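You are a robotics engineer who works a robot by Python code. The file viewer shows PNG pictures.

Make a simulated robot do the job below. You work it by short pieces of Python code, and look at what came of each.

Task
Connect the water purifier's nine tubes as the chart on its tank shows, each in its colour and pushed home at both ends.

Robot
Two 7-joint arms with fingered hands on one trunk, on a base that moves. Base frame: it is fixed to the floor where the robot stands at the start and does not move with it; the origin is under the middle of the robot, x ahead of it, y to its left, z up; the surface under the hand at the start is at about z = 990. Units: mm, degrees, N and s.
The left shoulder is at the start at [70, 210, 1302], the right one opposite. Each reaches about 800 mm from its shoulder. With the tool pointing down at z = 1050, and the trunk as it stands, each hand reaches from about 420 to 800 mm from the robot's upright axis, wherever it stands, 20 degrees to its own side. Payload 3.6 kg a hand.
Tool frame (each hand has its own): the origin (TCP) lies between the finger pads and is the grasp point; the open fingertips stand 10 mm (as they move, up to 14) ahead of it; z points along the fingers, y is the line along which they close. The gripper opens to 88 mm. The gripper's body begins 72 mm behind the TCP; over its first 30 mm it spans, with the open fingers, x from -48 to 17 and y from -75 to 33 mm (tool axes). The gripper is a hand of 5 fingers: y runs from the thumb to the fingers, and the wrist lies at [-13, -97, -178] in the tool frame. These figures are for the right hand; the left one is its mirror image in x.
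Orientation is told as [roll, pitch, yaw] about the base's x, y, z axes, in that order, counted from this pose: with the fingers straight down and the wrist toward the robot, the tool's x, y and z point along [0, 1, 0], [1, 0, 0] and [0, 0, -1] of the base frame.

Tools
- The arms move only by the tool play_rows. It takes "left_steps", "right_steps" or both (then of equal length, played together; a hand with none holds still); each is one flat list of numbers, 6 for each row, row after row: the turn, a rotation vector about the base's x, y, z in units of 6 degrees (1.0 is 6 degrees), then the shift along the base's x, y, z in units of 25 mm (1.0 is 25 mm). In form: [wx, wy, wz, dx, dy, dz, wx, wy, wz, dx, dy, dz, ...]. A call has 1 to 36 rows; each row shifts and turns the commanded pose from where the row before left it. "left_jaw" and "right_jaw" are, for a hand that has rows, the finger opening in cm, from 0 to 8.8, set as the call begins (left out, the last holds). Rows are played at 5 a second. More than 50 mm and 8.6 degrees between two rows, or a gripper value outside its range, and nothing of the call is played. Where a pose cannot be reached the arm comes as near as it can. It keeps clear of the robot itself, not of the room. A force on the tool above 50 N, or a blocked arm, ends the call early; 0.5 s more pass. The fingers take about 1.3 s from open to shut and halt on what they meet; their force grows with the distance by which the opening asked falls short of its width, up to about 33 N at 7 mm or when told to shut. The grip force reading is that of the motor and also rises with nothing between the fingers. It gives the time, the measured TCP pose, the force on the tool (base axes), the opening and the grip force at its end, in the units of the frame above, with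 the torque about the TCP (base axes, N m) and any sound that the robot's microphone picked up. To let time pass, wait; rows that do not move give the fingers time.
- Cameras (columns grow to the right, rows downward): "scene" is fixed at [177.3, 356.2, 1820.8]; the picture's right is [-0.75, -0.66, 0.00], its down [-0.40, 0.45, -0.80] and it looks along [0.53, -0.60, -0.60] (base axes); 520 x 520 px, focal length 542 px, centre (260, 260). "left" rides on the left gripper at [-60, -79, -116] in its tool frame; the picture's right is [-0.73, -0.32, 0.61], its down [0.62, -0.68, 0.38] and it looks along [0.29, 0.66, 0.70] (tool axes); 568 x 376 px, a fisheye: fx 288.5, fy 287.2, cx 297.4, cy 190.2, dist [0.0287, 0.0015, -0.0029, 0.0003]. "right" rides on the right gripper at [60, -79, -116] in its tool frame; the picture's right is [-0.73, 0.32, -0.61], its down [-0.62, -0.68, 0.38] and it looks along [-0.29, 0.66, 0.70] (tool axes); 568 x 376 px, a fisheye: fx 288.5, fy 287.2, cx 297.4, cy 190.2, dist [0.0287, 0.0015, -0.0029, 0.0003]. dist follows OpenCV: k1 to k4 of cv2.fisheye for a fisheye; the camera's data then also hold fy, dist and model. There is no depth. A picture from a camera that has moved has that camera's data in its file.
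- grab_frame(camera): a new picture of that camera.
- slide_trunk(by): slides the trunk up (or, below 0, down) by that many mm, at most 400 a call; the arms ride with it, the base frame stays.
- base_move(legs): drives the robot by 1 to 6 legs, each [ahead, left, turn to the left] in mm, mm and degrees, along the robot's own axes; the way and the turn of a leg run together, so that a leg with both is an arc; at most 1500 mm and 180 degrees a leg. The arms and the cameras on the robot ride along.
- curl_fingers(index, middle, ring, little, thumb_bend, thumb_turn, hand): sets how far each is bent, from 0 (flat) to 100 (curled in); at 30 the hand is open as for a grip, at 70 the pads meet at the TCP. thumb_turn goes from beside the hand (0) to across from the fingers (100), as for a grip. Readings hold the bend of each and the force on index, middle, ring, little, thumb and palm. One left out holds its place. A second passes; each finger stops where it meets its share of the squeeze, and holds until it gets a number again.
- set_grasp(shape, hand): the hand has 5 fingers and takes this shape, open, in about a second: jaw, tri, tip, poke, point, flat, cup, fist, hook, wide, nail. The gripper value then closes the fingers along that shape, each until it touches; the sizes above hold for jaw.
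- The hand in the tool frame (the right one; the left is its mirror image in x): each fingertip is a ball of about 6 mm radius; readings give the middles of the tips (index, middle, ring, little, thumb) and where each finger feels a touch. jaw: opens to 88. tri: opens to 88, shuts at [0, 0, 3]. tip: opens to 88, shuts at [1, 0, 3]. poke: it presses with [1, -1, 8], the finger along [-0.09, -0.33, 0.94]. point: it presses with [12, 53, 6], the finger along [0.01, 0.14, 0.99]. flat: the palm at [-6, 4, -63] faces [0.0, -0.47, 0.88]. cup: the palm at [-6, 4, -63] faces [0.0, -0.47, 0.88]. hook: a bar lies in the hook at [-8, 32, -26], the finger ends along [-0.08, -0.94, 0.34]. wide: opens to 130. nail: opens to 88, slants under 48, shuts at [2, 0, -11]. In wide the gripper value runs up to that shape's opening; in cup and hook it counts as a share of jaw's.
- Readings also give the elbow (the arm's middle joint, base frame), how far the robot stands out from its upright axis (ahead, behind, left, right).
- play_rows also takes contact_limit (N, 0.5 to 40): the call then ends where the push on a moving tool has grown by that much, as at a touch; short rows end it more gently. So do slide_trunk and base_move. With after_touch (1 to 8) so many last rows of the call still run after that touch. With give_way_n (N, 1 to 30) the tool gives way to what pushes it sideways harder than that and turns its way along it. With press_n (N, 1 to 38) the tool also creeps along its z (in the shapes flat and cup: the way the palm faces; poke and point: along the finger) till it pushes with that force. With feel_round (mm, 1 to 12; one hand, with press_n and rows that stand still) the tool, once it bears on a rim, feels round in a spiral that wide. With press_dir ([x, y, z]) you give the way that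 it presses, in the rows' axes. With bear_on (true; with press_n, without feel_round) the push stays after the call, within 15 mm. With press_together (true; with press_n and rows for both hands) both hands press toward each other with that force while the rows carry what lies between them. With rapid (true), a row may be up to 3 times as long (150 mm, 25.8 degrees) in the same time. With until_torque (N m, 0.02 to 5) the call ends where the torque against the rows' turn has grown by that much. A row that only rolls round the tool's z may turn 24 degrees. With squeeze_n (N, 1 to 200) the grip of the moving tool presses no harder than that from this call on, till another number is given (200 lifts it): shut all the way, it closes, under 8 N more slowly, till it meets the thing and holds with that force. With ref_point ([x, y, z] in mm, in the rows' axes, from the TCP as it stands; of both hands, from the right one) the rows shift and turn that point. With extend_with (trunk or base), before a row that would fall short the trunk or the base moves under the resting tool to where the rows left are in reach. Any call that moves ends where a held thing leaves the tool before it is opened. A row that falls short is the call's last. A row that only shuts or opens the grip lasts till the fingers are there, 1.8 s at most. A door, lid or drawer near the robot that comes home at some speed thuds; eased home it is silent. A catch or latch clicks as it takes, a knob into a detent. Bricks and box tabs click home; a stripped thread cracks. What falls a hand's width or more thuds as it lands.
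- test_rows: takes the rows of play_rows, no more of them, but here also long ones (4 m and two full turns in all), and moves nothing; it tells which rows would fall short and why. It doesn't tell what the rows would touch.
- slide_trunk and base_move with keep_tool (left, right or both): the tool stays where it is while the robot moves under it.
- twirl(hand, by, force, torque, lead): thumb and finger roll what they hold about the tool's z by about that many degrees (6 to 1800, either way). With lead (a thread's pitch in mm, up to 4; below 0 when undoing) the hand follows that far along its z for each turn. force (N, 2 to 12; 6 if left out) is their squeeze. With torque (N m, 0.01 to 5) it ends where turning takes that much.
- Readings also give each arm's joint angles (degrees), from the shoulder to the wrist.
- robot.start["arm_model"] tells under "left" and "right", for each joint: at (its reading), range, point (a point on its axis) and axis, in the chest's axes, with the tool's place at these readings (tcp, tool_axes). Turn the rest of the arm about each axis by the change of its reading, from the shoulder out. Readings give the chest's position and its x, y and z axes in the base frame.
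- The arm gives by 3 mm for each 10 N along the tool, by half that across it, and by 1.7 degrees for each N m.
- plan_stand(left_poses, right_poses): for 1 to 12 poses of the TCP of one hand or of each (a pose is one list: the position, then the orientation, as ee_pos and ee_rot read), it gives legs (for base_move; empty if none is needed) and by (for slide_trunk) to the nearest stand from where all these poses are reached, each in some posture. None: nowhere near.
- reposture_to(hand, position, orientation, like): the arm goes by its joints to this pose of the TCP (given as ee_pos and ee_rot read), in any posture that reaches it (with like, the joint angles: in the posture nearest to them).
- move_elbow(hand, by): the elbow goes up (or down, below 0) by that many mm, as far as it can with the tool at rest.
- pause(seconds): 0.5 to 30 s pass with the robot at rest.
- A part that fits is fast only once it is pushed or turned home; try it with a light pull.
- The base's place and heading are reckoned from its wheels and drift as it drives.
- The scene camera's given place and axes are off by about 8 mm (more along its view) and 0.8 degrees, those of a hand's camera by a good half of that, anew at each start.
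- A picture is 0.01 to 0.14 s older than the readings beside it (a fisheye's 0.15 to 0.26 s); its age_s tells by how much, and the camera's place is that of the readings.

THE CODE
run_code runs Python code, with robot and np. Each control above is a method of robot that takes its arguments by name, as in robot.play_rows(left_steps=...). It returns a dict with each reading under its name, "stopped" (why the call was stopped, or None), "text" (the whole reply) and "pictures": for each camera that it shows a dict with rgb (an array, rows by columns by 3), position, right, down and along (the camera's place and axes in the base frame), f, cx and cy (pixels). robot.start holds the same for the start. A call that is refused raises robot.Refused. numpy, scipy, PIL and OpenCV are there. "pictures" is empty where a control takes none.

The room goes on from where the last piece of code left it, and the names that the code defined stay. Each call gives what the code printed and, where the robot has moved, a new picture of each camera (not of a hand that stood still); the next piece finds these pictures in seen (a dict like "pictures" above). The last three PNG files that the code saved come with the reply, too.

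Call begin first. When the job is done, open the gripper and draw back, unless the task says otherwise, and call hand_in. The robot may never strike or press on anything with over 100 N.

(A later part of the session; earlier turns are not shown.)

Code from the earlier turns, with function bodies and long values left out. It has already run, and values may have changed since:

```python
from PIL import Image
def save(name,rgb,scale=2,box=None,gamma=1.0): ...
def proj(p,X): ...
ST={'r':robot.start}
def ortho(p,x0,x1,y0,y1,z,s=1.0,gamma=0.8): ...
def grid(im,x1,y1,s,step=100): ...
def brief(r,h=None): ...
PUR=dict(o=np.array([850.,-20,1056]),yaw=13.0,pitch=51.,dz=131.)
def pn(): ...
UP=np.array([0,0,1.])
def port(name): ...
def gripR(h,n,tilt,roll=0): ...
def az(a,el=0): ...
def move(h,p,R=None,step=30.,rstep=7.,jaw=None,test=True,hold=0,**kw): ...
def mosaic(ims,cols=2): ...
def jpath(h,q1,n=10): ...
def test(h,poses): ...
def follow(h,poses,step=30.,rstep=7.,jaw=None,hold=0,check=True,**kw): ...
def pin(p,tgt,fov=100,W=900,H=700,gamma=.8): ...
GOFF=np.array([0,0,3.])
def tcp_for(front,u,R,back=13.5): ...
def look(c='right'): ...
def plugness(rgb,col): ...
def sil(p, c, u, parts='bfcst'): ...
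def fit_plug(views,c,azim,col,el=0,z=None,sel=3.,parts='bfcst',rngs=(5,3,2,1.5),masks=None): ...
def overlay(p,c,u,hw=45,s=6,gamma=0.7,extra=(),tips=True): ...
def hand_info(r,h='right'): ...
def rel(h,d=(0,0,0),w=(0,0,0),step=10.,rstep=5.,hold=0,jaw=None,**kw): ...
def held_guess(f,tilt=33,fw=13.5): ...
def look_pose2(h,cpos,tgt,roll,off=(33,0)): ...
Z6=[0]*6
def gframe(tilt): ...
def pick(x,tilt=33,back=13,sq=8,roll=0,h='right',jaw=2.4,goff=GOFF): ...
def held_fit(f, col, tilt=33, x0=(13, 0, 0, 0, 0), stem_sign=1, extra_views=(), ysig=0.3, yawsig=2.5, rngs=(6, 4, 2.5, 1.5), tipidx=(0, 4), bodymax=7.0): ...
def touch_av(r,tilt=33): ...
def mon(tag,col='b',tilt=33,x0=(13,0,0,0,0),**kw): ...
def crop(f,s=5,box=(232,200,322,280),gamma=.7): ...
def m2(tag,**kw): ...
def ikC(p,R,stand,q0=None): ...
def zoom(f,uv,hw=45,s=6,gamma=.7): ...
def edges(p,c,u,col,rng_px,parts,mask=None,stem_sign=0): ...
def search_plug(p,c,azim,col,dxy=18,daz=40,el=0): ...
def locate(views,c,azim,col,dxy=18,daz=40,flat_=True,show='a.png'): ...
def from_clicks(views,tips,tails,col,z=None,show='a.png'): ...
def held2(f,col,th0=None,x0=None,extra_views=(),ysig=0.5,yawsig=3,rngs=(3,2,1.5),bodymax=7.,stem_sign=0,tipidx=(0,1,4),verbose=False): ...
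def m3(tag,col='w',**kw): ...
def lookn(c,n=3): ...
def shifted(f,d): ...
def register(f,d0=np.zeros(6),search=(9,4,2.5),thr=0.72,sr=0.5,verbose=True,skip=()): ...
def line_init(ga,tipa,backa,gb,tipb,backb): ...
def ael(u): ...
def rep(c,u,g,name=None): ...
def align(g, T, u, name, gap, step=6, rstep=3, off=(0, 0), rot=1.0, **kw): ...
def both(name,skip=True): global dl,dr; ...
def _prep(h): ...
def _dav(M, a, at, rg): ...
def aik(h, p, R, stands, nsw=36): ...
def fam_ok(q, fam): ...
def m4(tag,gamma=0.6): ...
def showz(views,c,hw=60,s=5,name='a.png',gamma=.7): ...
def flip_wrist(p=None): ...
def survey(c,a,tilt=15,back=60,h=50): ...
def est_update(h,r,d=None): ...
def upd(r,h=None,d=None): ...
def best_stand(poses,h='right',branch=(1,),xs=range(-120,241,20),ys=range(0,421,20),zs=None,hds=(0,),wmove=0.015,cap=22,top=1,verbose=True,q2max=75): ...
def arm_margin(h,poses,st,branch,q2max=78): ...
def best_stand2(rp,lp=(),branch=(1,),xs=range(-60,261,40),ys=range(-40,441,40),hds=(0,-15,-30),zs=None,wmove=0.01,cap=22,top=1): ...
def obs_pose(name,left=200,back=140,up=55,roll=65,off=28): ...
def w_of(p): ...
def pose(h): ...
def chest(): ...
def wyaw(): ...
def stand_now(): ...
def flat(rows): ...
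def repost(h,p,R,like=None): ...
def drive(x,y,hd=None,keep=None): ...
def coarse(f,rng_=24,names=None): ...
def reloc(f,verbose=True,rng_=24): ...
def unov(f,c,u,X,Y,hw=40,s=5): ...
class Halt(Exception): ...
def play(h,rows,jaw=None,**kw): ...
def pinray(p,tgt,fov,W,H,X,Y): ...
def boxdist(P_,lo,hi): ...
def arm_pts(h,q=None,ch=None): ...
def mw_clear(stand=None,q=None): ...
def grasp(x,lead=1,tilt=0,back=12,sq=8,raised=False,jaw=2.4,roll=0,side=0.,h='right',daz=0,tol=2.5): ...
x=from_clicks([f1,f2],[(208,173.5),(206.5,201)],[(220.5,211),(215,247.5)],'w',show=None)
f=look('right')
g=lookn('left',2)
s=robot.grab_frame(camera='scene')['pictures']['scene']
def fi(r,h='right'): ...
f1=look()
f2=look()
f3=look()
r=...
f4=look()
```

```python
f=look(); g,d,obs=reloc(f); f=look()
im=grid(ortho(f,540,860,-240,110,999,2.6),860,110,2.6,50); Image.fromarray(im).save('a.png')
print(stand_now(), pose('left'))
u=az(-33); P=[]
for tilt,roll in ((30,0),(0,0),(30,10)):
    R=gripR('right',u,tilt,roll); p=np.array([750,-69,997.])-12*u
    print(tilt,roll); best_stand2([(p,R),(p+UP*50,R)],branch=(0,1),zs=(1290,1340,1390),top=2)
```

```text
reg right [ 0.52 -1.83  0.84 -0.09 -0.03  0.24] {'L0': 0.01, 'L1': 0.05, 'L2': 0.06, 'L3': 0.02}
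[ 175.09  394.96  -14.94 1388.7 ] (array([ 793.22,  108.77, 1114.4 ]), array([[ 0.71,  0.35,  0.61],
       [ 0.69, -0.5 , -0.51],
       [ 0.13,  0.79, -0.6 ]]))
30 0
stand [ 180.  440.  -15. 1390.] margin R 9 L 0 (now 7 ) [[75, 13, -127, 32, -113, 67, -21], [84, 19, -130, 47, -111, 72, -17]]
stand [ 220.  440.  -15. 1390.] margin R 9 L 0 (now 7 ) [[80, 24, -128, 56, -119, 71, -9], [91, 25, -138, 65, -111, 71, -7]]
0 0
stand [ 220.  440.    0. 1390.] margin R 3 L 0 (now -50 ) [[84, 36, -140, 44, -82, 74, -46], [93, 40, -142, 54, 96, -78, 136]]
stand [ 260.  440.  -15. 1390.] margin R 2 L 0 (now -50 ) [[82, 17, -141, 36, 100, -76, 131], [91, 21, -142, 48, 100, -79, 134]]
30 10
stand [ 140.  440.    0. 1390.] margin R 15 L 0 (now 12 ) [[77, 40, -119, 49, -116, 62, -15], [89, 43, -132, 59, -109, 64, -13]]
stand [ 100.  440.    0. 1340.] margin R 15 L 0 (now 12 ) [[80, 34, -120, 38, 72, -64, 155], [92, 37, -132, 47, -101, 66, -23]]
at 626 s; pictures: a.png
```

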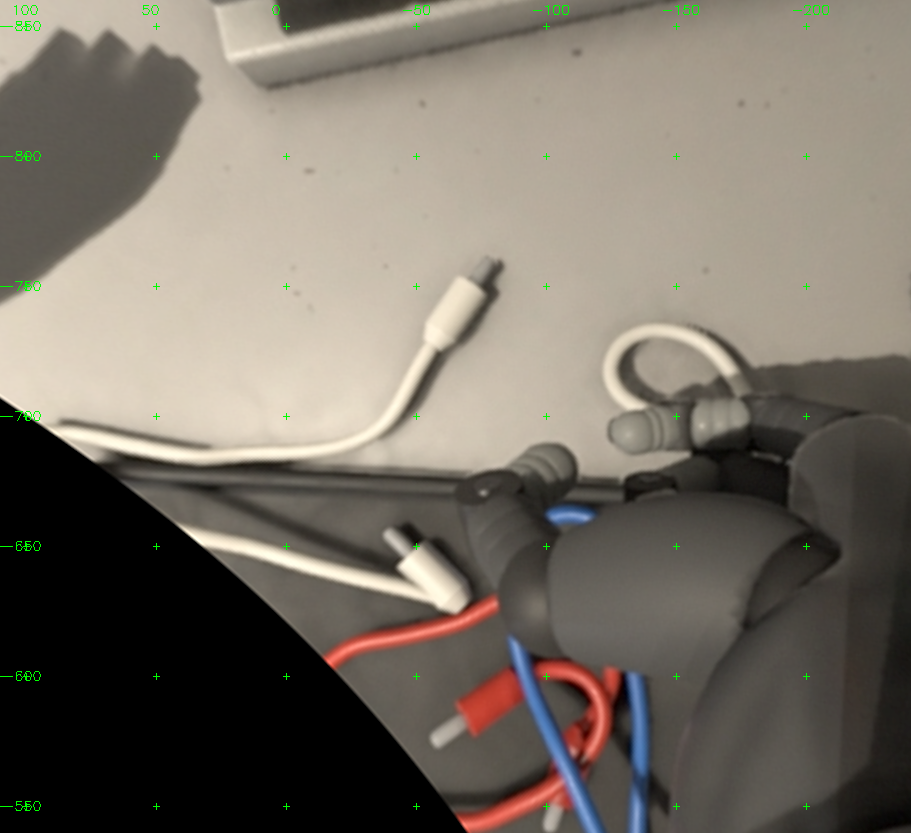

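```python
x=from_clicks([f],[proj(f,[759.5,-78.5,999])[0]],[proj(f,[727.5,-57,999])[0]],'w',z=997)
u=az(x[3]); 
for tilt,roll in ((30,3),(25,3),(30,8)):
  for da in (0,8):
    R=gripR('right',az(x[3]+da),tilt,roll); p=x[:3]-10*u-R@GOFF
    for br in (0,1):
        t,qq=arm_margin('right',[(p,R),(p+UP*40,R)],np.array([stand_now()]),(br,)); print(tilt,roll,da,br,t.round(),qq[0].round())
```

```text
len 38.9 plug [751.2 -70.7 996.9 -32.8   0.1] [47] 0.3
30 3 0 0 [10.] [[  77.   14. -124.   41. -115.   71.  -15.]]
30 3 0 1 [6.] [[  74.   16. -114.   41.   56.  -74.  163.]]
30 3 8 0 [11.] [[  80.   18. -128.   50. -118.   66.  -14.]]
30 3 8 1 [7.] [[  76.   20. -118.   50.   54.  -69.  163.]]
25 3 0 0 [9.] [[  76.   12. -122.   34. -111.   71.  -24.]]
25 3 0 1 [9.] [[  76.   12. -122.   34.   69.  -71.  156.]]
25 3 8 0 [12.] [[  79.   17. -126.   45. -113.   67.  -23.]]
25 3 8 1 [12.] [[  79.   17. -126.   45.   67.  -67.  157.]]
30 8 0 0 [12.] [[  79.   17. -127.   46. -111.   66.  -12.]]
30 8 0 1 [6.] [[  72.   20. -106.   46.   52.  -73.  163.]]
30 8 8 0 [15.] [[  82.   20. -130.   53. -115.   61.  -13.]]
30 8 8 1 [9.] [[  74.   25. -109.   53.   50.  -69.  161.]]
at 626 s; pictures: a.png
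```

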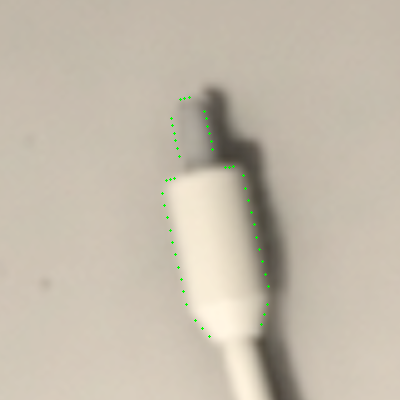

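```python
def curl(h='right',**k): return upd(robot.curl_fingers(hand=h,**k))
def shape(s,h='right'): return upd(robot.set_grasp(shape=s,hand=h))
def fi(r,h='right'):
    print('t',r['time'],'bend',r[h+'_bend'],'ff',r[h+'_finger forces'],'tips',[r[h+'_fingertips'][i] for i in (0,1,4)],'F',r.get(h+'_mean force',r[h+'_wrist_force']),r.get(h+'_touch'),r['stopped'])
r=shape('tri'); r=play('right',[Z6]*6,jaw=2.4,squeeze_n=200); fi(r)
r=curl(middle=0); fi(r)
tilt,roll=27,3
R=gripR('right',az(x[3]),tilt,roll); u=az(x[3]); pg=x[:3]-10*u-R@np.array([2,0,3.])
r=follow('right',[(pg+UP*60,R),(pg+UP*18,R)],hold=2); fi(r); brief(r,'right')
f=look(); print([ (pose('right')[0]+pose('right')[1]@np.array(t)).round(1) for t in r['right_fingertips']])
x1,n,e=fit_plug([f],x[:3],x[3],'w',z=(997,0.5),sel=1.,rngs=(4,3,2,1.5)); print(x1.round(1),n,e)
Image.fromarray(overlay(f,x1[:3],az(x1[3]),hw=70,s=5)).save('a.png')
```

```text
t 629.6 bend [59.0, 59.0, 95.0, 96.0, 58.0, 100.0] ff [0.0, 0.0, 0.0, 0.1, 0.0, 0.0] tips [[8.0, 17.8, 2.4], [-7.3, 17.3, 3.2], [-0.7, -17.6, 1.6]] F [0.03, 0.0, 0.11] None None
t 631.0 bend [59.0, 6.0, 95.0, 96.0, 59.0, 100.0] ff [0.0, 0.1, 0.0, 0.0, 0.0, 0.0] tips [[8.0, 17.8, 2.4], [-8.4, 81.8, -11.0], [-0.4, -18.9, 2.6]] F [0.28, 0.18, 0.06] None None
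t 633.8 bend [59.0, 0.0, 95.0, 96.0, 58.0, 100.0] ff [0.0, 0.0, 0.1, 0.0, 0.0, 0.1] tips [[8.0, 17.8, 2.4], [-8.9, 88.5, -16.2], [-0.1, -18.3, 2.1]] F [0.64, -0.21, -0.41] None None
right pos [733.0, -67.3, 1016.1] rot [27.0, 3.2, -123.1] F [-0.1, 0.1, -0.5] open 22.1 grip 0.0 q [80.3, 16.8, -122.3, 47.6, 65.5, -74.6, 163.9] elbow [449.1, 27.6, 1321.0]
stopped None base [170.8, 393.8, -15.3] out [702.0, 267.0, 290.0, 384.0] chest [174.4, 389.0, 1388.0]
[array([ 737.4,  -82.5, 1016.9]), array([ 679.2, -129.6, 1021.8]), array([ 709. ,  -37.9, 1048.5]), array([ 700.7,  -31.1, 1048.9]), array([ 750.8,  -48. , 1015.5])]
[751.1 -72.1 997.  -29.8   0. ] [39] 0.1559297939554115
at 634 s; pictures: scene, right, a.png
```

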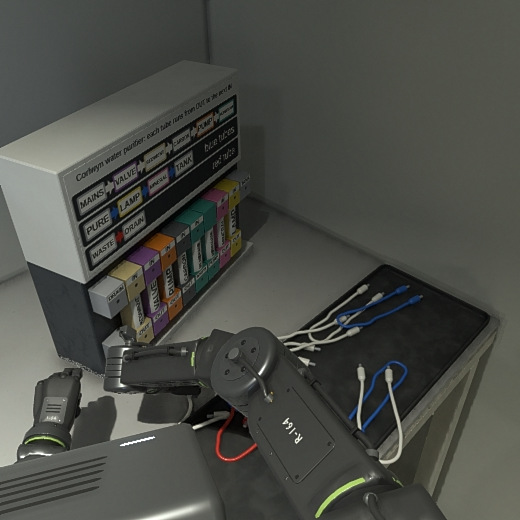

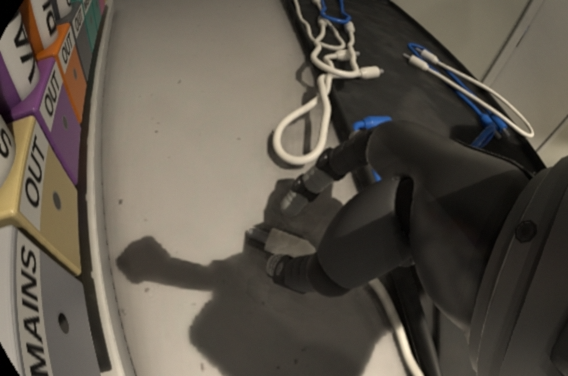

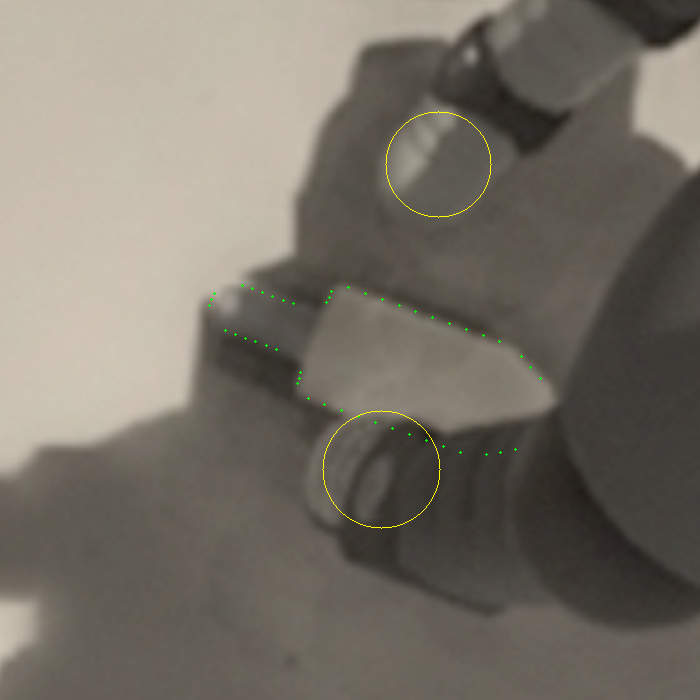

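```python
x=np.array([751.1,-71.5,997,-31,0]); tilt,roll=25,-1.5
R=gripR('right',az(x[3]),tilt,roll); u=az(x[3]); pg=x[:3]-9.5*u-R@np.array([2,0,3.])
r=move('right',pg+UP*12,R,hold=1,squeeze_n=7)
r=curl(index=54,thumb_bend=55); fi(r)
r=rel('right',(0,0,-17),step=1.5,contact_limit=2.0); print('touch z',pose('right')[0][2],'want',pg[2]); fi(r)
f0=look()
if pose('right')[0][2]<pg[2]+4:
    r=curl(index=75,thumb_bend=75); fi(r); f1=look()
    r=rel('right',(0,0,24),step=8); fi(r); f2=look()
    r=curl(middle=75); fi(r)
    for k in range(3):
        r=upd(robot.pause(seconds=0.8)); fi(r)
    f3=look()
    Image.fromarray(mosaic([crop(g,5,(225,180,345,290)) for g in (f0,f1,f2,f3)],2)).save('a.png')
```

```text
t 636.2 bend [54.0, 1.0, 95.0, 96.0, 60.0, 100.0] ff [0.0, 0.0, 0.0, 0.0, 0.0, 0.0] tips [[4.8, 22.0, 3.3], [-8.9, 88.5, -16.2], [-1.1, -23.4, 2.4]] F [0.04, 0.04, -0.16] None None
touch z 1000.6 want 998.8730447719456
t 638.5 bend [54.0, 1.0, 95.0, 96.0, 60.0, 99.0] ff [0.1, 0.0, 0.0, 0.0, 0.0, 0.0] tips [[4.8, 22.0, 3.3], [-8.9, 88.5, -16.2], [1.5, -19.3, 2.6]] F [0.3, 0.5, -0.8] None stopped in row 9 (right hand): the force on the tool changed by as much as was asked; the commanded pose now lies on the row's line, as far along as the tool got
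t 640.0 bend [67.0, 1.0, 95.0, 96.0, 67.0, 100.0] ff [1.3, 0.0, 0.0, 0.1, 1.5, 0.1] tips [[5.4, 12.4, 2.0], [-8.9, 88.5, -16.2], [1.0, -10.6, 2.7]] F [0.11, -0.29, 0.49] [[5.0, 7.5, 3.2], None, None, None, [0.4, -5.4, 3.5]] None
t 641.1 bend [67.0, 1.0, 95.0, 96.0, 68.0, 100.0] ff [1.3, 0.0, 0.1, 0.0, 1.4, 0.0] tips [[6.1, 10.8, 1.6], [-8.9, 88.5, -16.2], [1.0, -10.6, 2.7]] F [-0.2, 0.1, 0.0] [[5.6, 7.1, 2.3], None, None, None, [1.4, -6.2, 4.0]] None
t 642.5 bend [67.0, 14.0, 95.0, 96.0, 68.0, 100.0] ff [1.3, 0.0, 0.0, 0.0, 1.3, 0.0] tips [[5.9, 10.9, 1.1], [-11.7, 73.4, -4.0], [1.0, -10.6, 2.7]] F [0.07, 0.04, -0.13] [[5.1, 6.2, 2.8], None, None, None, [1.5, -5.9, 4.2]] None
t 643.3 bend [67.0, 15.0, 95.0, 96.0, 67.0, 100.0] ff [1.4, 0.0, 0.0, 0.0, 1.4, 0.0] tips [[5.9, 10.9, 1.1], [-12.1, 70.2, -2.7], [1.0, -10.6, 2.7]] F [-0.11, -0.01, -0.11] [[4.8, 6.5, 2.5], None, None, None, [0.8, -5.9, 3.0]] None
t 644.1 bend [67.0, 15.0, 95.0, 96.0, 67.0, 100.0] ff [1.3, 0.0, 0.0, 0.0, 1.4, 0.1] tips [[5.9, 10.9, 1.1], [-12.1, 70.2, -2.7], [1.0, -10.6, 2.7]] F [0.17, -0.06, -0.31] [[4.1, 7.6, 3.6], None, None, None, [1.2, -6.4, 3.9]] None
t 644.9 bend [67.0, 15.0, 95.0, 96.0, 67.0, 100.0] ff [1.3, 0.0, 0.0, 0.0, 1.5, 0.1] tips [[5.9, 10.9, 1.1], [-12.1, 70.2, -2.7], [1.0, -10.6, 2.7]] F [0.23, -0.24, -0.18] [[5.9, 6.4, 2.6], None, None, None, [1.5, -6.1, 4.1]] None
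at 645 s; pictures: scene, right, a.png
```

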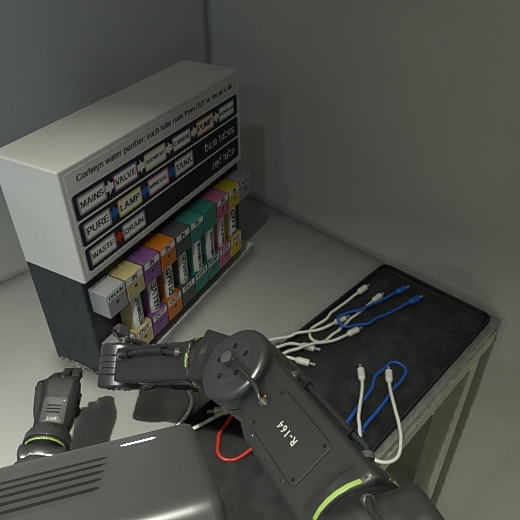

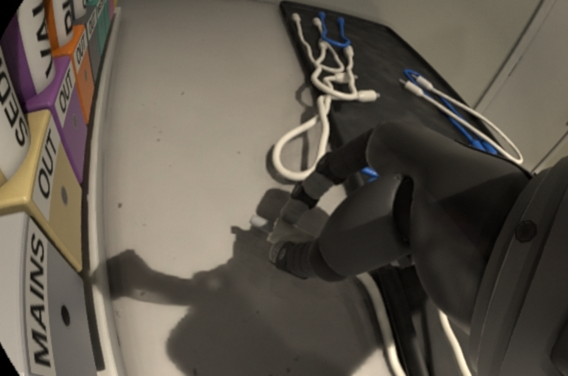

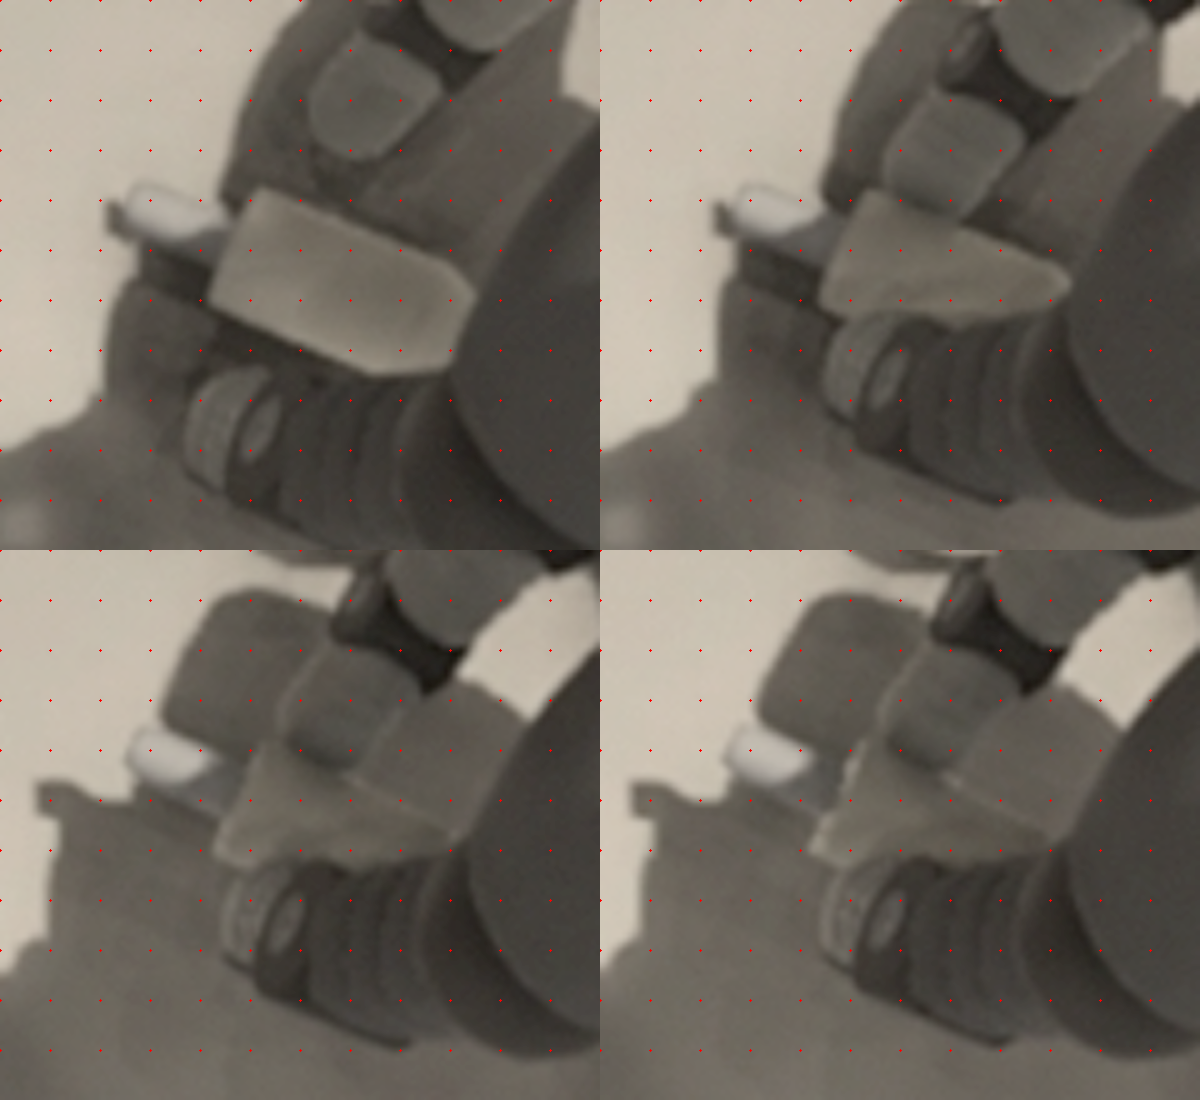

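```python
for k in range(6):
    r=curl(middle=75); fi(r)
    if r['right_finger forces'][1]>0.6: break
f3=look()
Image.fromarray(crop(f3,8,(225,180,345,290))).save('a.png')
```

```text
t 646.2 bend [67.0, 27.0, 95.0, 96.0, 67.0, 100.0] ff [1.4, 0.1, 0.0, 0.0, 1.5, 0.0] tips [[6.6, 11.0, 2.2], [-10.9, 54.5, 2.8], [1.0, -10.6, 2.7]] F [-0.04, -0.08, -0.39] [[5.1, 7.2, 4.1], None, None, None, [0.6, -6.1, 3.7]] None
t 647.6 bend [67.0, 42.0, 95.0, 96.0, 67.0, 100.0] ff [1.4, 0.0, 0.0, 0.0, 1.4, 0.0] tips [[6.6, 11.0, 2.2], [-10.9, 36.3, 4.2], [1.0, -10.6, 2.7]] F [0.08, -0.14, -0.2] [[5.4, 6.8, 2.4], None, None, None, [1.4, -5.6, 3.9]] None
t 648.6 bend [67.0, 55.0, 95.0, 96.0, 67.0, 100.0] ff [1.4, 0.0, 0.0, 0.0, 1.5, 0.1] tips [[6.6, 11.0, 2.2], [-10.3, 22.6, 1.5], [1.0, -10.6, 2.7]] F [-0.18, -0.02, -0.1] [[5.0, 7.1, 2.5], None, None, None, [1.3, -5.9, 4.4]] None
t 649.5 bend [67.0, 62.0, 95.0, 96.0, 67.0, 100.0] ff [1.4, 0.0, 0.0, 0.0, 1.4, 0.0] tips [[6.6, 11.0, 2.2], [-9.5, 17.1, 0.7], [1.0, -10.6, 2.7]] F [-0.16, 0.08, -0.2] [[4.9, 6.5, 3.6], None, None, None, [0.5, -4.5, 3.9]] None
t 650.4 bend [68.0, 67.0, 95.0, 96.0, 67.0, 100.0] ff [1.0, 1.1, 0.0, 0.0, 1.9, 0.0] tips [[6.0, 11.1, 0.8], [-9.6, 12.2, -0.4], [1.0, -10.6, 2.7]] F [-0.11, -0.2, -0.09] [[6.2, 7.2, 3.1], [-10.0, 7.5, 0.7], None, None, [1.8, -5.6, 4.0]] None
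at 650 s; pictures: scene, a.png
```

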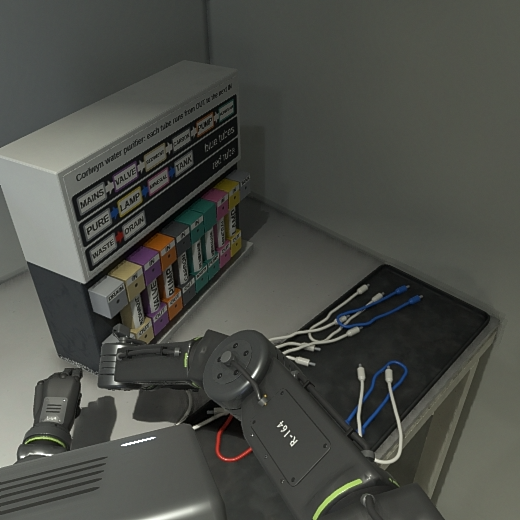

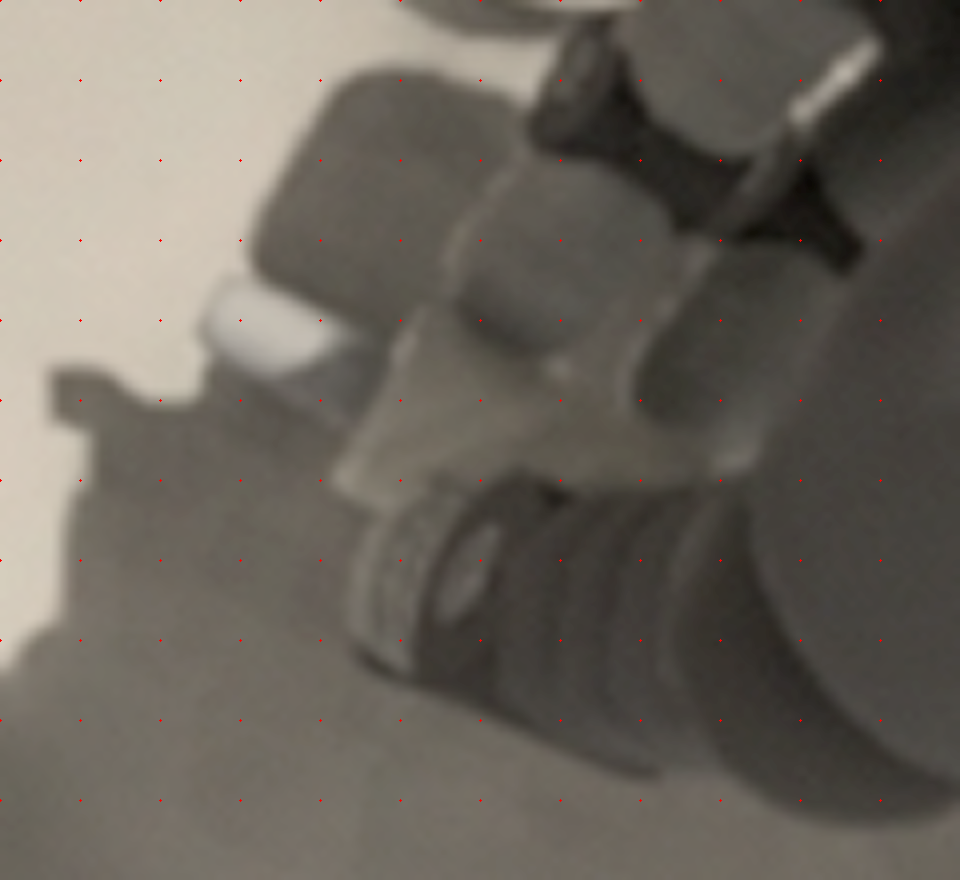

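```python
s0=np.array([stand_now()])
for tilt in (8,18):
  for roll in (-15,0,15,30):
    R=gripR('right',az(PUR['yaw']-5),tilt,roll); P=[(port('L0')-pn()*d,R) for d in (45,10)]
    t,qq=arm_margin('right',P,s0,(1,)); print(tilt,roll,t.round(),qq[0].round(),qq[1].round())
r=play('right',[Z6]); fi(r)
```

```text
8 -15 [-50.] [[ 68.  11. -81.  38.  19. -79. 109.]] [[ 70.  -3. -70.  11.  10. -68. 102.]]
8 0 [-50.] [[  81.   13. -111.   36.   63.  -67.  108.]] [[ 74.   0. -72.  11.  31. -66.  93.]]
8 15 [-50.] [[ 74.   9. -73.  18.  51. -69.  85.]] [[ 76.   5. -72.  11.  50. -68.  83.]]
8 30 [-50.] [[ 76.  10. -69.  11.  65. -71.  73.]] [[ 77.   9. -71.  11.  66. -72.  75.]]
18 -15 [-50.] [[  84.   15. -126.   53.   48.  -67.  136.]] [[ 67.   7. -77.  31.  12. -68. 114.]]
18 0 [-50.] [[  88.   18. -127.   52.   66.  -57.  128.]] [[ 71.  10. -77.  29.  32. -64. 106.]]
18 15 [-50.] [[  84.   22. -113.   45.   77.  -55.  110.]] [[ 74.   5. -70.  11.  49. -58.  88.]]
18 30 [-50.] [[  82.   18. -115.   27.  107.  -55.   87.]] [[ 75.  10. -69.  11.  67. -63.  79.]]
t 651.0 bend [68.0, 67.0, 95.0, 96.0, 67.0, 100.0] ff [0.9, 1.1, 0.0, 0.0, 2.0, 0.0] tips [[6.0, 11.1, 0.8], [-9.7, 11.4, 2.0], [2.1, -12.5, 3.6]] F [-0.24, -0.4, 0.28] [[5.4, 5.6, 3.7], [-9.9, 7.4, 1.8], None, None, [1.0, -7.0, 3.9]] None
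at 651 s; pictures: scene
```

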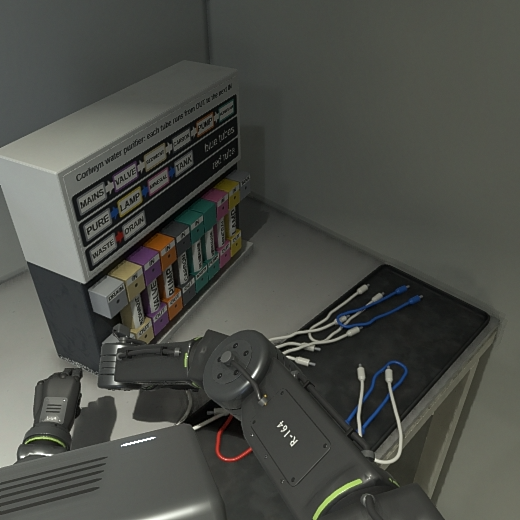

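```python
R=gripR('right',az(PUR['yaw']-5),10,0); P=[(port('L0')-pn()*d,R) for d in (45,10)]+[pose('right')]
st=best_stand2(P,[pose('left')],xs=range(160,261,20),ys=range(340,441,20),hds=(-15,-8,0),top=4)
print(mw_clear(st,ST['ql'][0]), mw_clear())
```

```text
stand [ 220.  440.  -15. 1388.] margin R 8 L 23 (now -50 ) [[90, 25, -128, 58, 69, -60, 120], [85, 18, -122, 41, 70, -61, 110], [86, 24, -133, 58, 68, -72, 164], [62, 0, -95, 61, 135, 39, -70]]
stand [ 180.  420.   -8. 1388.] margin R 7 L 12 (now -50 ) [[88, 29, -125, 54, 68, -62, 119], [84, 19, -127, 34, 78, -59, 108], [84, 28, -130, 54, 68, -74, 163], [61, -11, -92, 42, 117, 26, -53]]
stand [ 200.  440.   -8. 1388.] margin R 7 L 9 (now -50 ) [[90, 34, -127, 60, 66, -61, 121], [85, 27, -120, 45, 68, -61, 112], [86, 33, -132, 60, 67, -72, 165], [58, -14, -86, 42, 116, 25, -61]]
stand [ 200.  400.  -15. 1388.] margin R 7 L 30 (now -50 ) [[89, 19, -128, 54, 71, -62, 121], [74, 12, -89, 32, 45, -70, 104], [85, 18, -133, 54, 71, -74, 164], [61, 7, -93, 67, 133, 37, -70]]
70.3014343966662 98.01009160712388
at 651 s; pictures: none, as the robot has not moved
```

```python
r=drive(213,398,-15,keep='both'); fi(r); print('mw',mw_clear())
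R=gripR('right',az(PUR['yaw']-3),8,0); p=port('L0')-pn()*45-R@np.array([0,0,4.])
r=follow('right',[(pose('right')[0]+[10,10,30],gripR('right',az(-15),18,0)),(p,R)],step=15,rstep=6,hold=2); fi(r)
f=look(); g=lookn('left',2)
T0=port('L0')-pn()*22
Image.fromarray(mosaic([zoom(f,proj(f,T0)[0],60,5),zoom(g,proj(g,T0)[0],50,6)],2)).save('a.png')
```

```text
base [ 212.5  393.8  -15.1 1386.7] None
t 652.7 bend [68.0, 67.0, 95.0, 96.0, 67.0, 100.0] ff [0.9, 1.1, 0.0, 0.0, 1.9, 0.0] tips [[6.0, 11.1, 0.8], [-9.7, 11.4, 2.0], [2.1, -12.5, 3.6]] F [1.3, 0.2, 0.0] [[5.7, 5.9, 3.2], [-9.5, 6.3, 1.7], None, None, [0.9, -7.5, 4.1]] None
mw 77.6437367488508
pos [775.9, -38.6, 1059.1] rot [9.8, -0.1, -85.7] F [0.3, 0.4, 0.3] M [0.01, -0.01, -0.01] open 3.5 grip 0.0 ff [0.1, 0.0, 0.1, 0.0, 0.0, 0.0] tips [[5.7, 9.3, 0.6], [-10.6, 9.7, 0.7], [1.2, -8.9, 1.4]] stop stopped in row 9 (right hand): the held thing left the tool; the commanded pose is now the measured one []
Traceback (most recent call last):
  File "code116", line 3, in <module>
    r=follow('right',[(pose('right')[0]+[10,10,30],gripR('right',az(-15),18,0)),(p,R)],step=15,rstep=6,hold=2); fi(r)
  File "code22", line 17, in follow
    p0,Rn=pose(h); return play(h,path_rows(p0,Rn,poses,step,rstep)+[[0]*6]*hold,jaw,**kw)
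                          ~~~~^^^^^^^^^^^^^^^^^^^^^^^^^^^^^^^^^^^^^^^^^^^^^^^^^^^^^^^^^^^
  File "code91", line 13, in play
    if 'by as much as was asked' not in r['stopped'] and 'feel_round' not in kw: hand_info(r,h); raise Halt(r['stopped'])
                                                                                                 ^^^^^^^^^^^^^^^^^^^^^^^^
Halt: stopped in row 9 (right hand): the held thing left the tool; the commanded pose is now the measured one
at 655 s; pictures: scene, right
```

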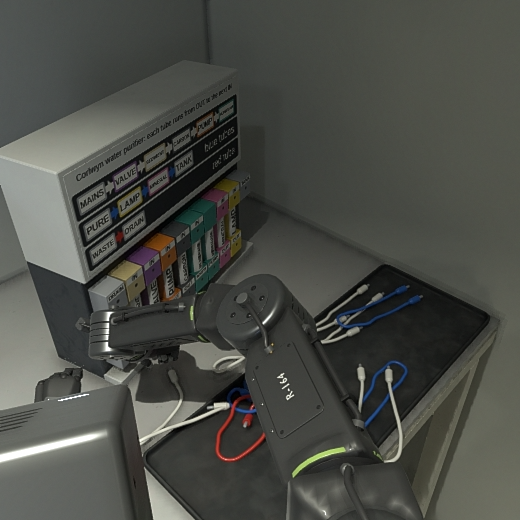

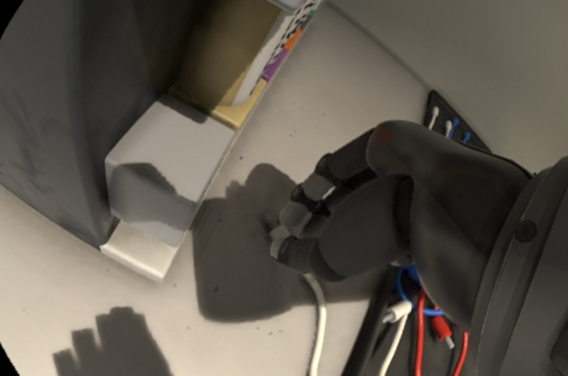

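```python
r=play('right',[Z6],squeeze_n=200); r=shape('tip'); r=play('right',[Z6]*4,jaw=2.4); fi(r)
r=move('right',[700,-60,1090],gripR('right',az(5),22,5),hold=2)
f=look(); g,d,obs=reloc(f); f=look()
im=grid(ortho(f,540,860,-200,150,999,2.6),860,150,2.6,50); Image.fromarray(im).save('a.png')
```

```text
t 658.2 bend [59.0, 93.0, 95.0, 96.0, 60.0, 100.0] ff [0.0, 0.1, 0.0, 0.0, 0.0, 0.0] tips [[-0.2, 16.8, 3.3], [-7.0, -3.7, -40.2], [0.0, -19.0, 2.3]] F [0.08, -0.07, -0.2] None None
reg right [-0.17  0.76  1.34 -0.02  0.01  0.23] {'L0': 0.03, 'L1': 0.09, 'L2': 0.07, 'L3': 0.05, 'L4': 0.47, 'L5': 0.15, 'L6': 0.06}
at 660 s; pictures: scene, right, a.png
```

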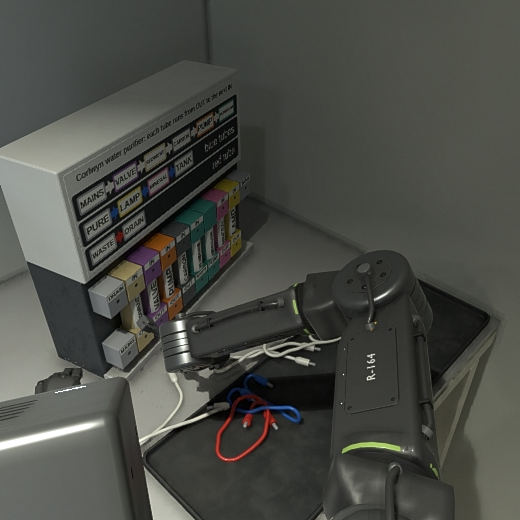

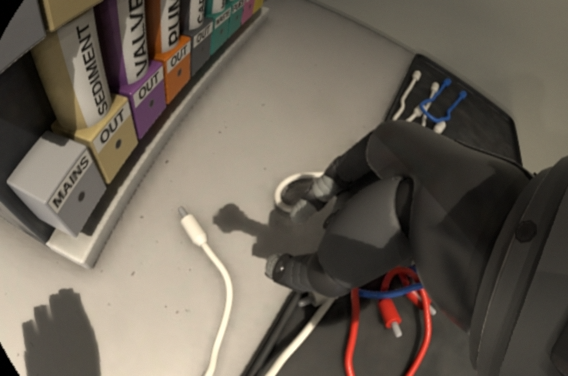

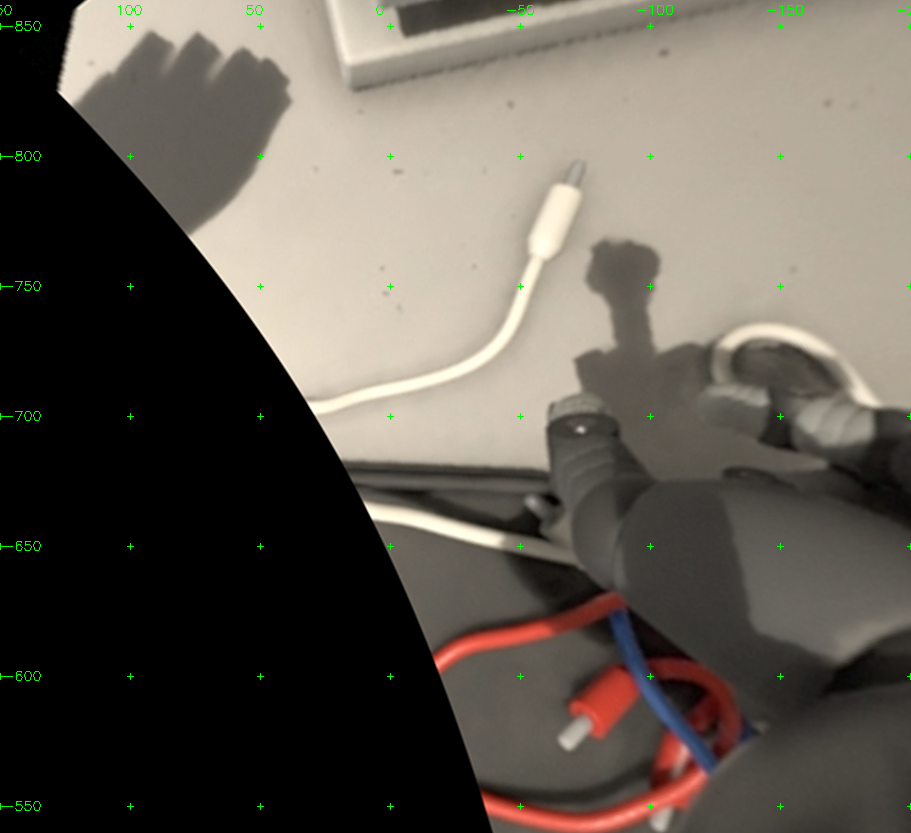

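```python
x=from_clicks([f],[proj(f,[798,-73,999])[0]],[proj(f,[760,-58,999])[0]],'w',z=997,show=None)
def rimx(y): return np.interp(y,[-600,-400,-50,20,90],[652,660,674,677,680])
def stage(x,y,a,beyond=7,tilt=25,back=11,lift=45,via=(),tilt2=None,roll=0,zrel=1003.5,over=0):
    u=az(a); tail=np.array([rimx(y)+beyond,y,0]); c=tail+u*(28-back)*0.96; c[2]=zrel
    R2=gripR('right',u,tilt if tilt2 is None else tilt2,roll); p2=c-R2@GOFF
    R1=gripR('right',az(x[3]),tilt,roll); p1=np.array(x[:3])-back*az(x[3])-R1@GOFF
    path=[(p1+UP*lift,R1)]+list(via)+[(p2+UP*lift-u*over,R2),(p2+UP*8,R2)]
    if not test('right',[(p1+UP*25,R1),(p1,R1)]+path+[(p2,R2)]): raise RuntimeError('unreachable')
    r=grasp(x,tilt=tilt,back=back,roll=roll)
    r=follow('right',path,step=25,rstep=8,check=False)
    r=move('right',p2,R2,step=3,contact_limit=3,test=False); fi(r); f1=look()
    r=play('right',[Z6]*3,jaw=2.4,squeeze_n=200)
    r=rel('right',(0,0,24),step=8,hold=1); f2=look()
    Image.fromarray(mosaic([crop(g,4,(210,170,360,310)) for g in (f1,f2)],2)).save('a.png'); return f2
f=stage(x,-25,-12)
```

```text
len 41.2 plug [786.4 -69.1 996.9 -26.3  -0. ] [45] 0.52
touch z 1000.9 want 999.7 [None, None, None, None, [-3.8, -19.6, 9.0]]
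pos [767.8, -70.4, 1000.6] rot [25.0, -0.1, -116.6] F [0.26, 0.19, 1.92] M [0.01, -0.02, 0.03] open 10.9 grip 4.8 ff [6.1, 0.0, 0.0, 0.1, 7.7, 0.1] tips [[1.0, 9.9, 3.2], [-6.6, -2.1, -48.1], [0.9, -11.9, 2.3]] stop None [('right_touch', [[-0.4, 6.2, 2.9], None, None, None, [0.1, -9.3, 4.2]])]
t 671.0 bend [65.0, 98.0, 100.0, 100.0, 64.0, 100.0] ff [2.7, 0.1, 0.0, 0.0, 2.9, 0.0] tips [[-0.1, 10.5, 3.1], [-6.1, -2.7, -45.6], [0.9, -11.9, 2.3]] F [0.2, 0.4, 1.2] [[0.0, 6.1, 4.1], None, None, None, [-0.6, -6.9, 3.0]] None
at 674 s; pictures: scene, right, a.png
```

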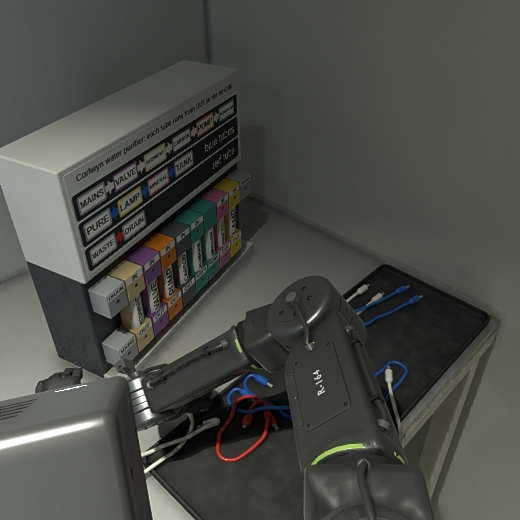

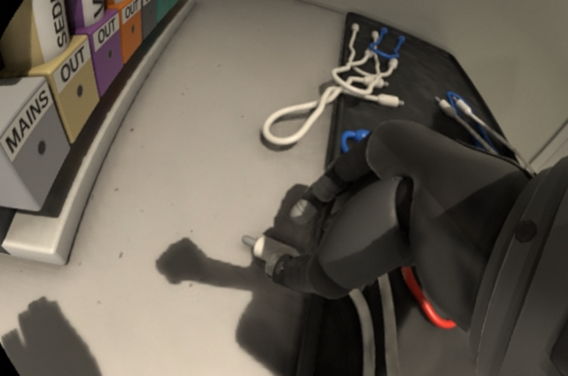

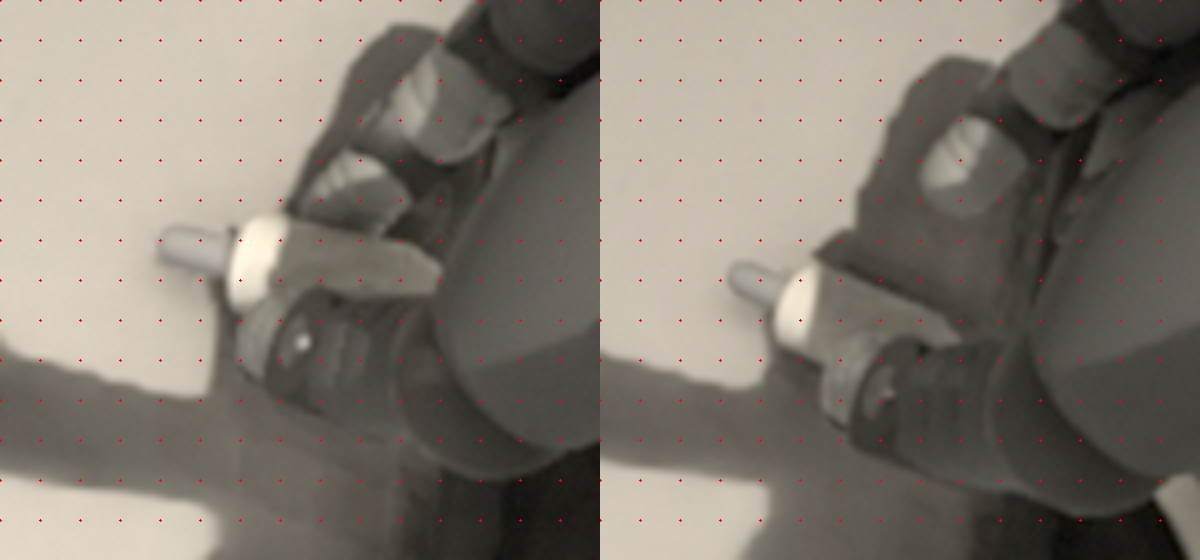

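```python
c0=np.array([708,-30,1000.])
V=survey(c0,-12,tilt=22,back=50,h=45); showz(V,c0,hw=50,s=6)
```

```text
at 677 s; pictures: scene, right, a.png
```

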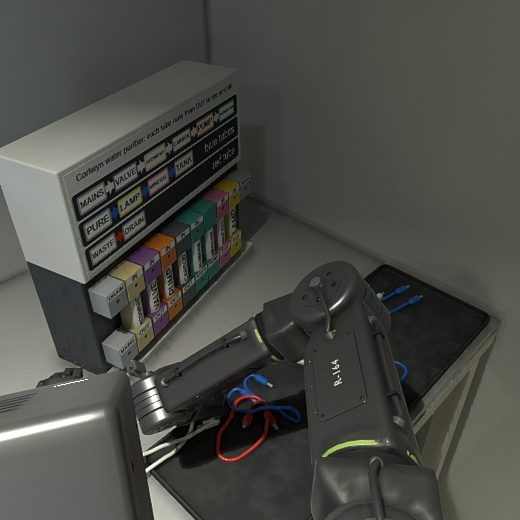

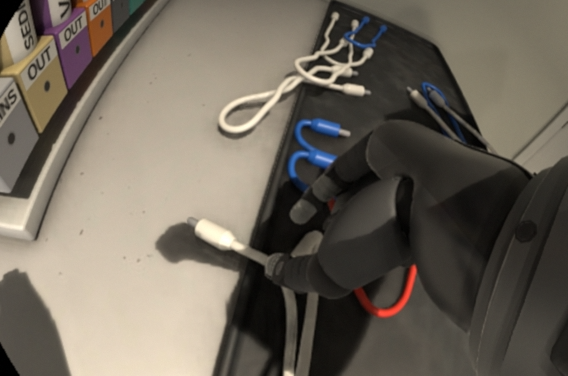

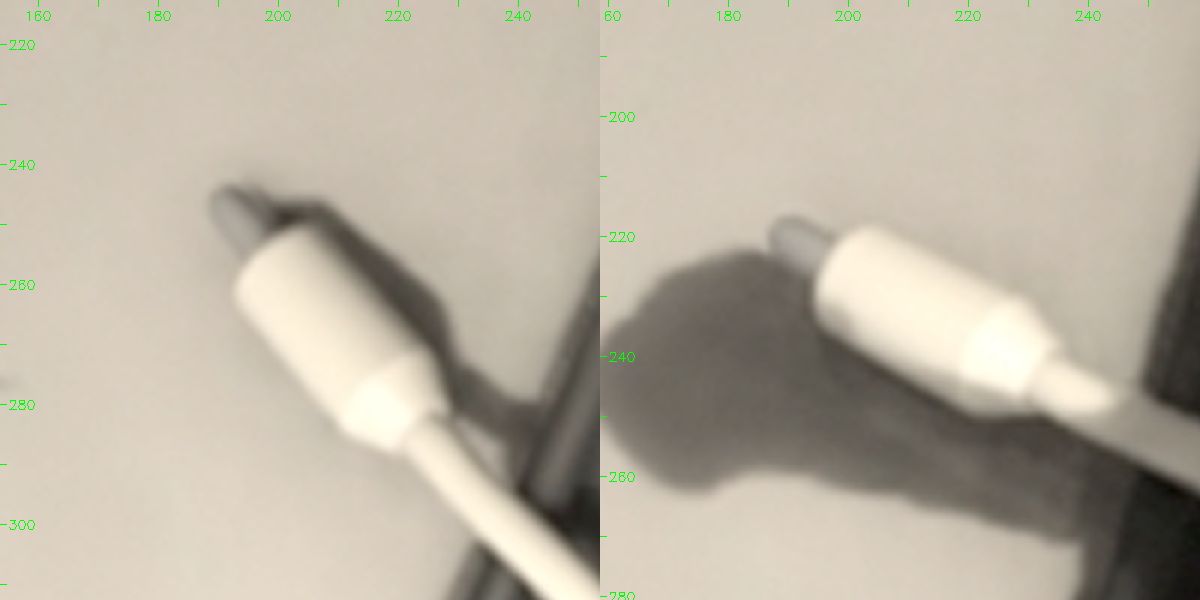

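```python
x=from_clicks(V,[(191.5,246),(189,219.5)],[(224,284),(232.5,243.5)],'w')
u=az(x[3],x[4]); print('tail',x[:3]-28*u,'mid',x[:3]-11*u,'tip',x[:3]+13*u)
```

```text
len 39.7 plug [713.8 -32.8 997.6 -23.4 -17.4] [47, 47] 0.46
tail [ 689.33  -22.17 1006.01] mid [ 704.22  -28.62 1000.93] tip [725.23 -37.74 993.75]
at 677 s; pictures: a.png
```

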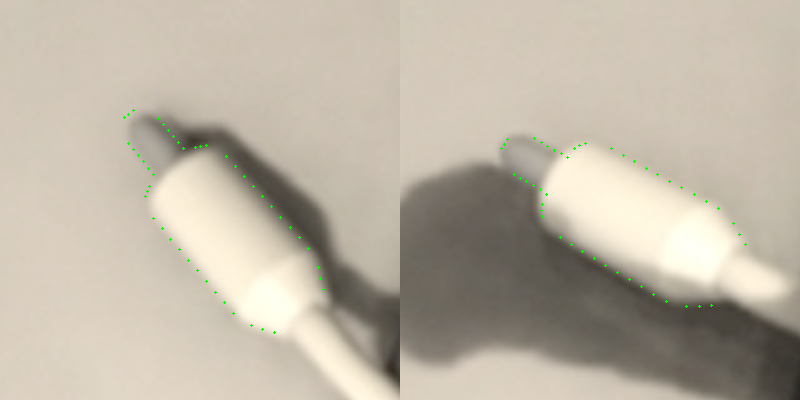

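```python
r=shape('tri'); r=play('right',[Z6]*4,jaw=2.4)
r=grasp(x,tilt=42,back=12,raised=True,roll=-3,sq=8); fs=[look()]
r=rel('right',(6,-3,20),step=7,hold=1); fi(r); fs.append(look())
for k in range(4):
    r=upd(robot.pause(seconds=2.5)); fi(r); fs.append(look())
Image.fromarray(mosaic([crop(g,4,(230,190,330,280)) for g in fs],3)).save('a.png')
```

```text
TEST: right hand would fall short: row 1, 2 (row 1: joint 6, 7 at its end (1 is at the shoulder); short by 6.0 mm and 2.0 degrees; another posture of the arm reaches the last pose; with extend_with the robot looks for a place from which the rows are in reach)
Traceback (most recent call last):
  File "code121", line 2, in <module>
    r=grasp(x,tilt=42,back=12,raised=True,roll=-3,sq=8); fs=[look()]
  File "code97", line 4, in grasp
    if not test(h,[(pg+UP*25,Rg),(pg,Rg)]): raise RuntimeError('pick not reachable')
                                            ^^^^^^^^^^^^^^^^^^^^^^^^^^^^^^^^^^^^^^^^
RuntimeError: pick not reachable
at 680 s; pictures: scene
```

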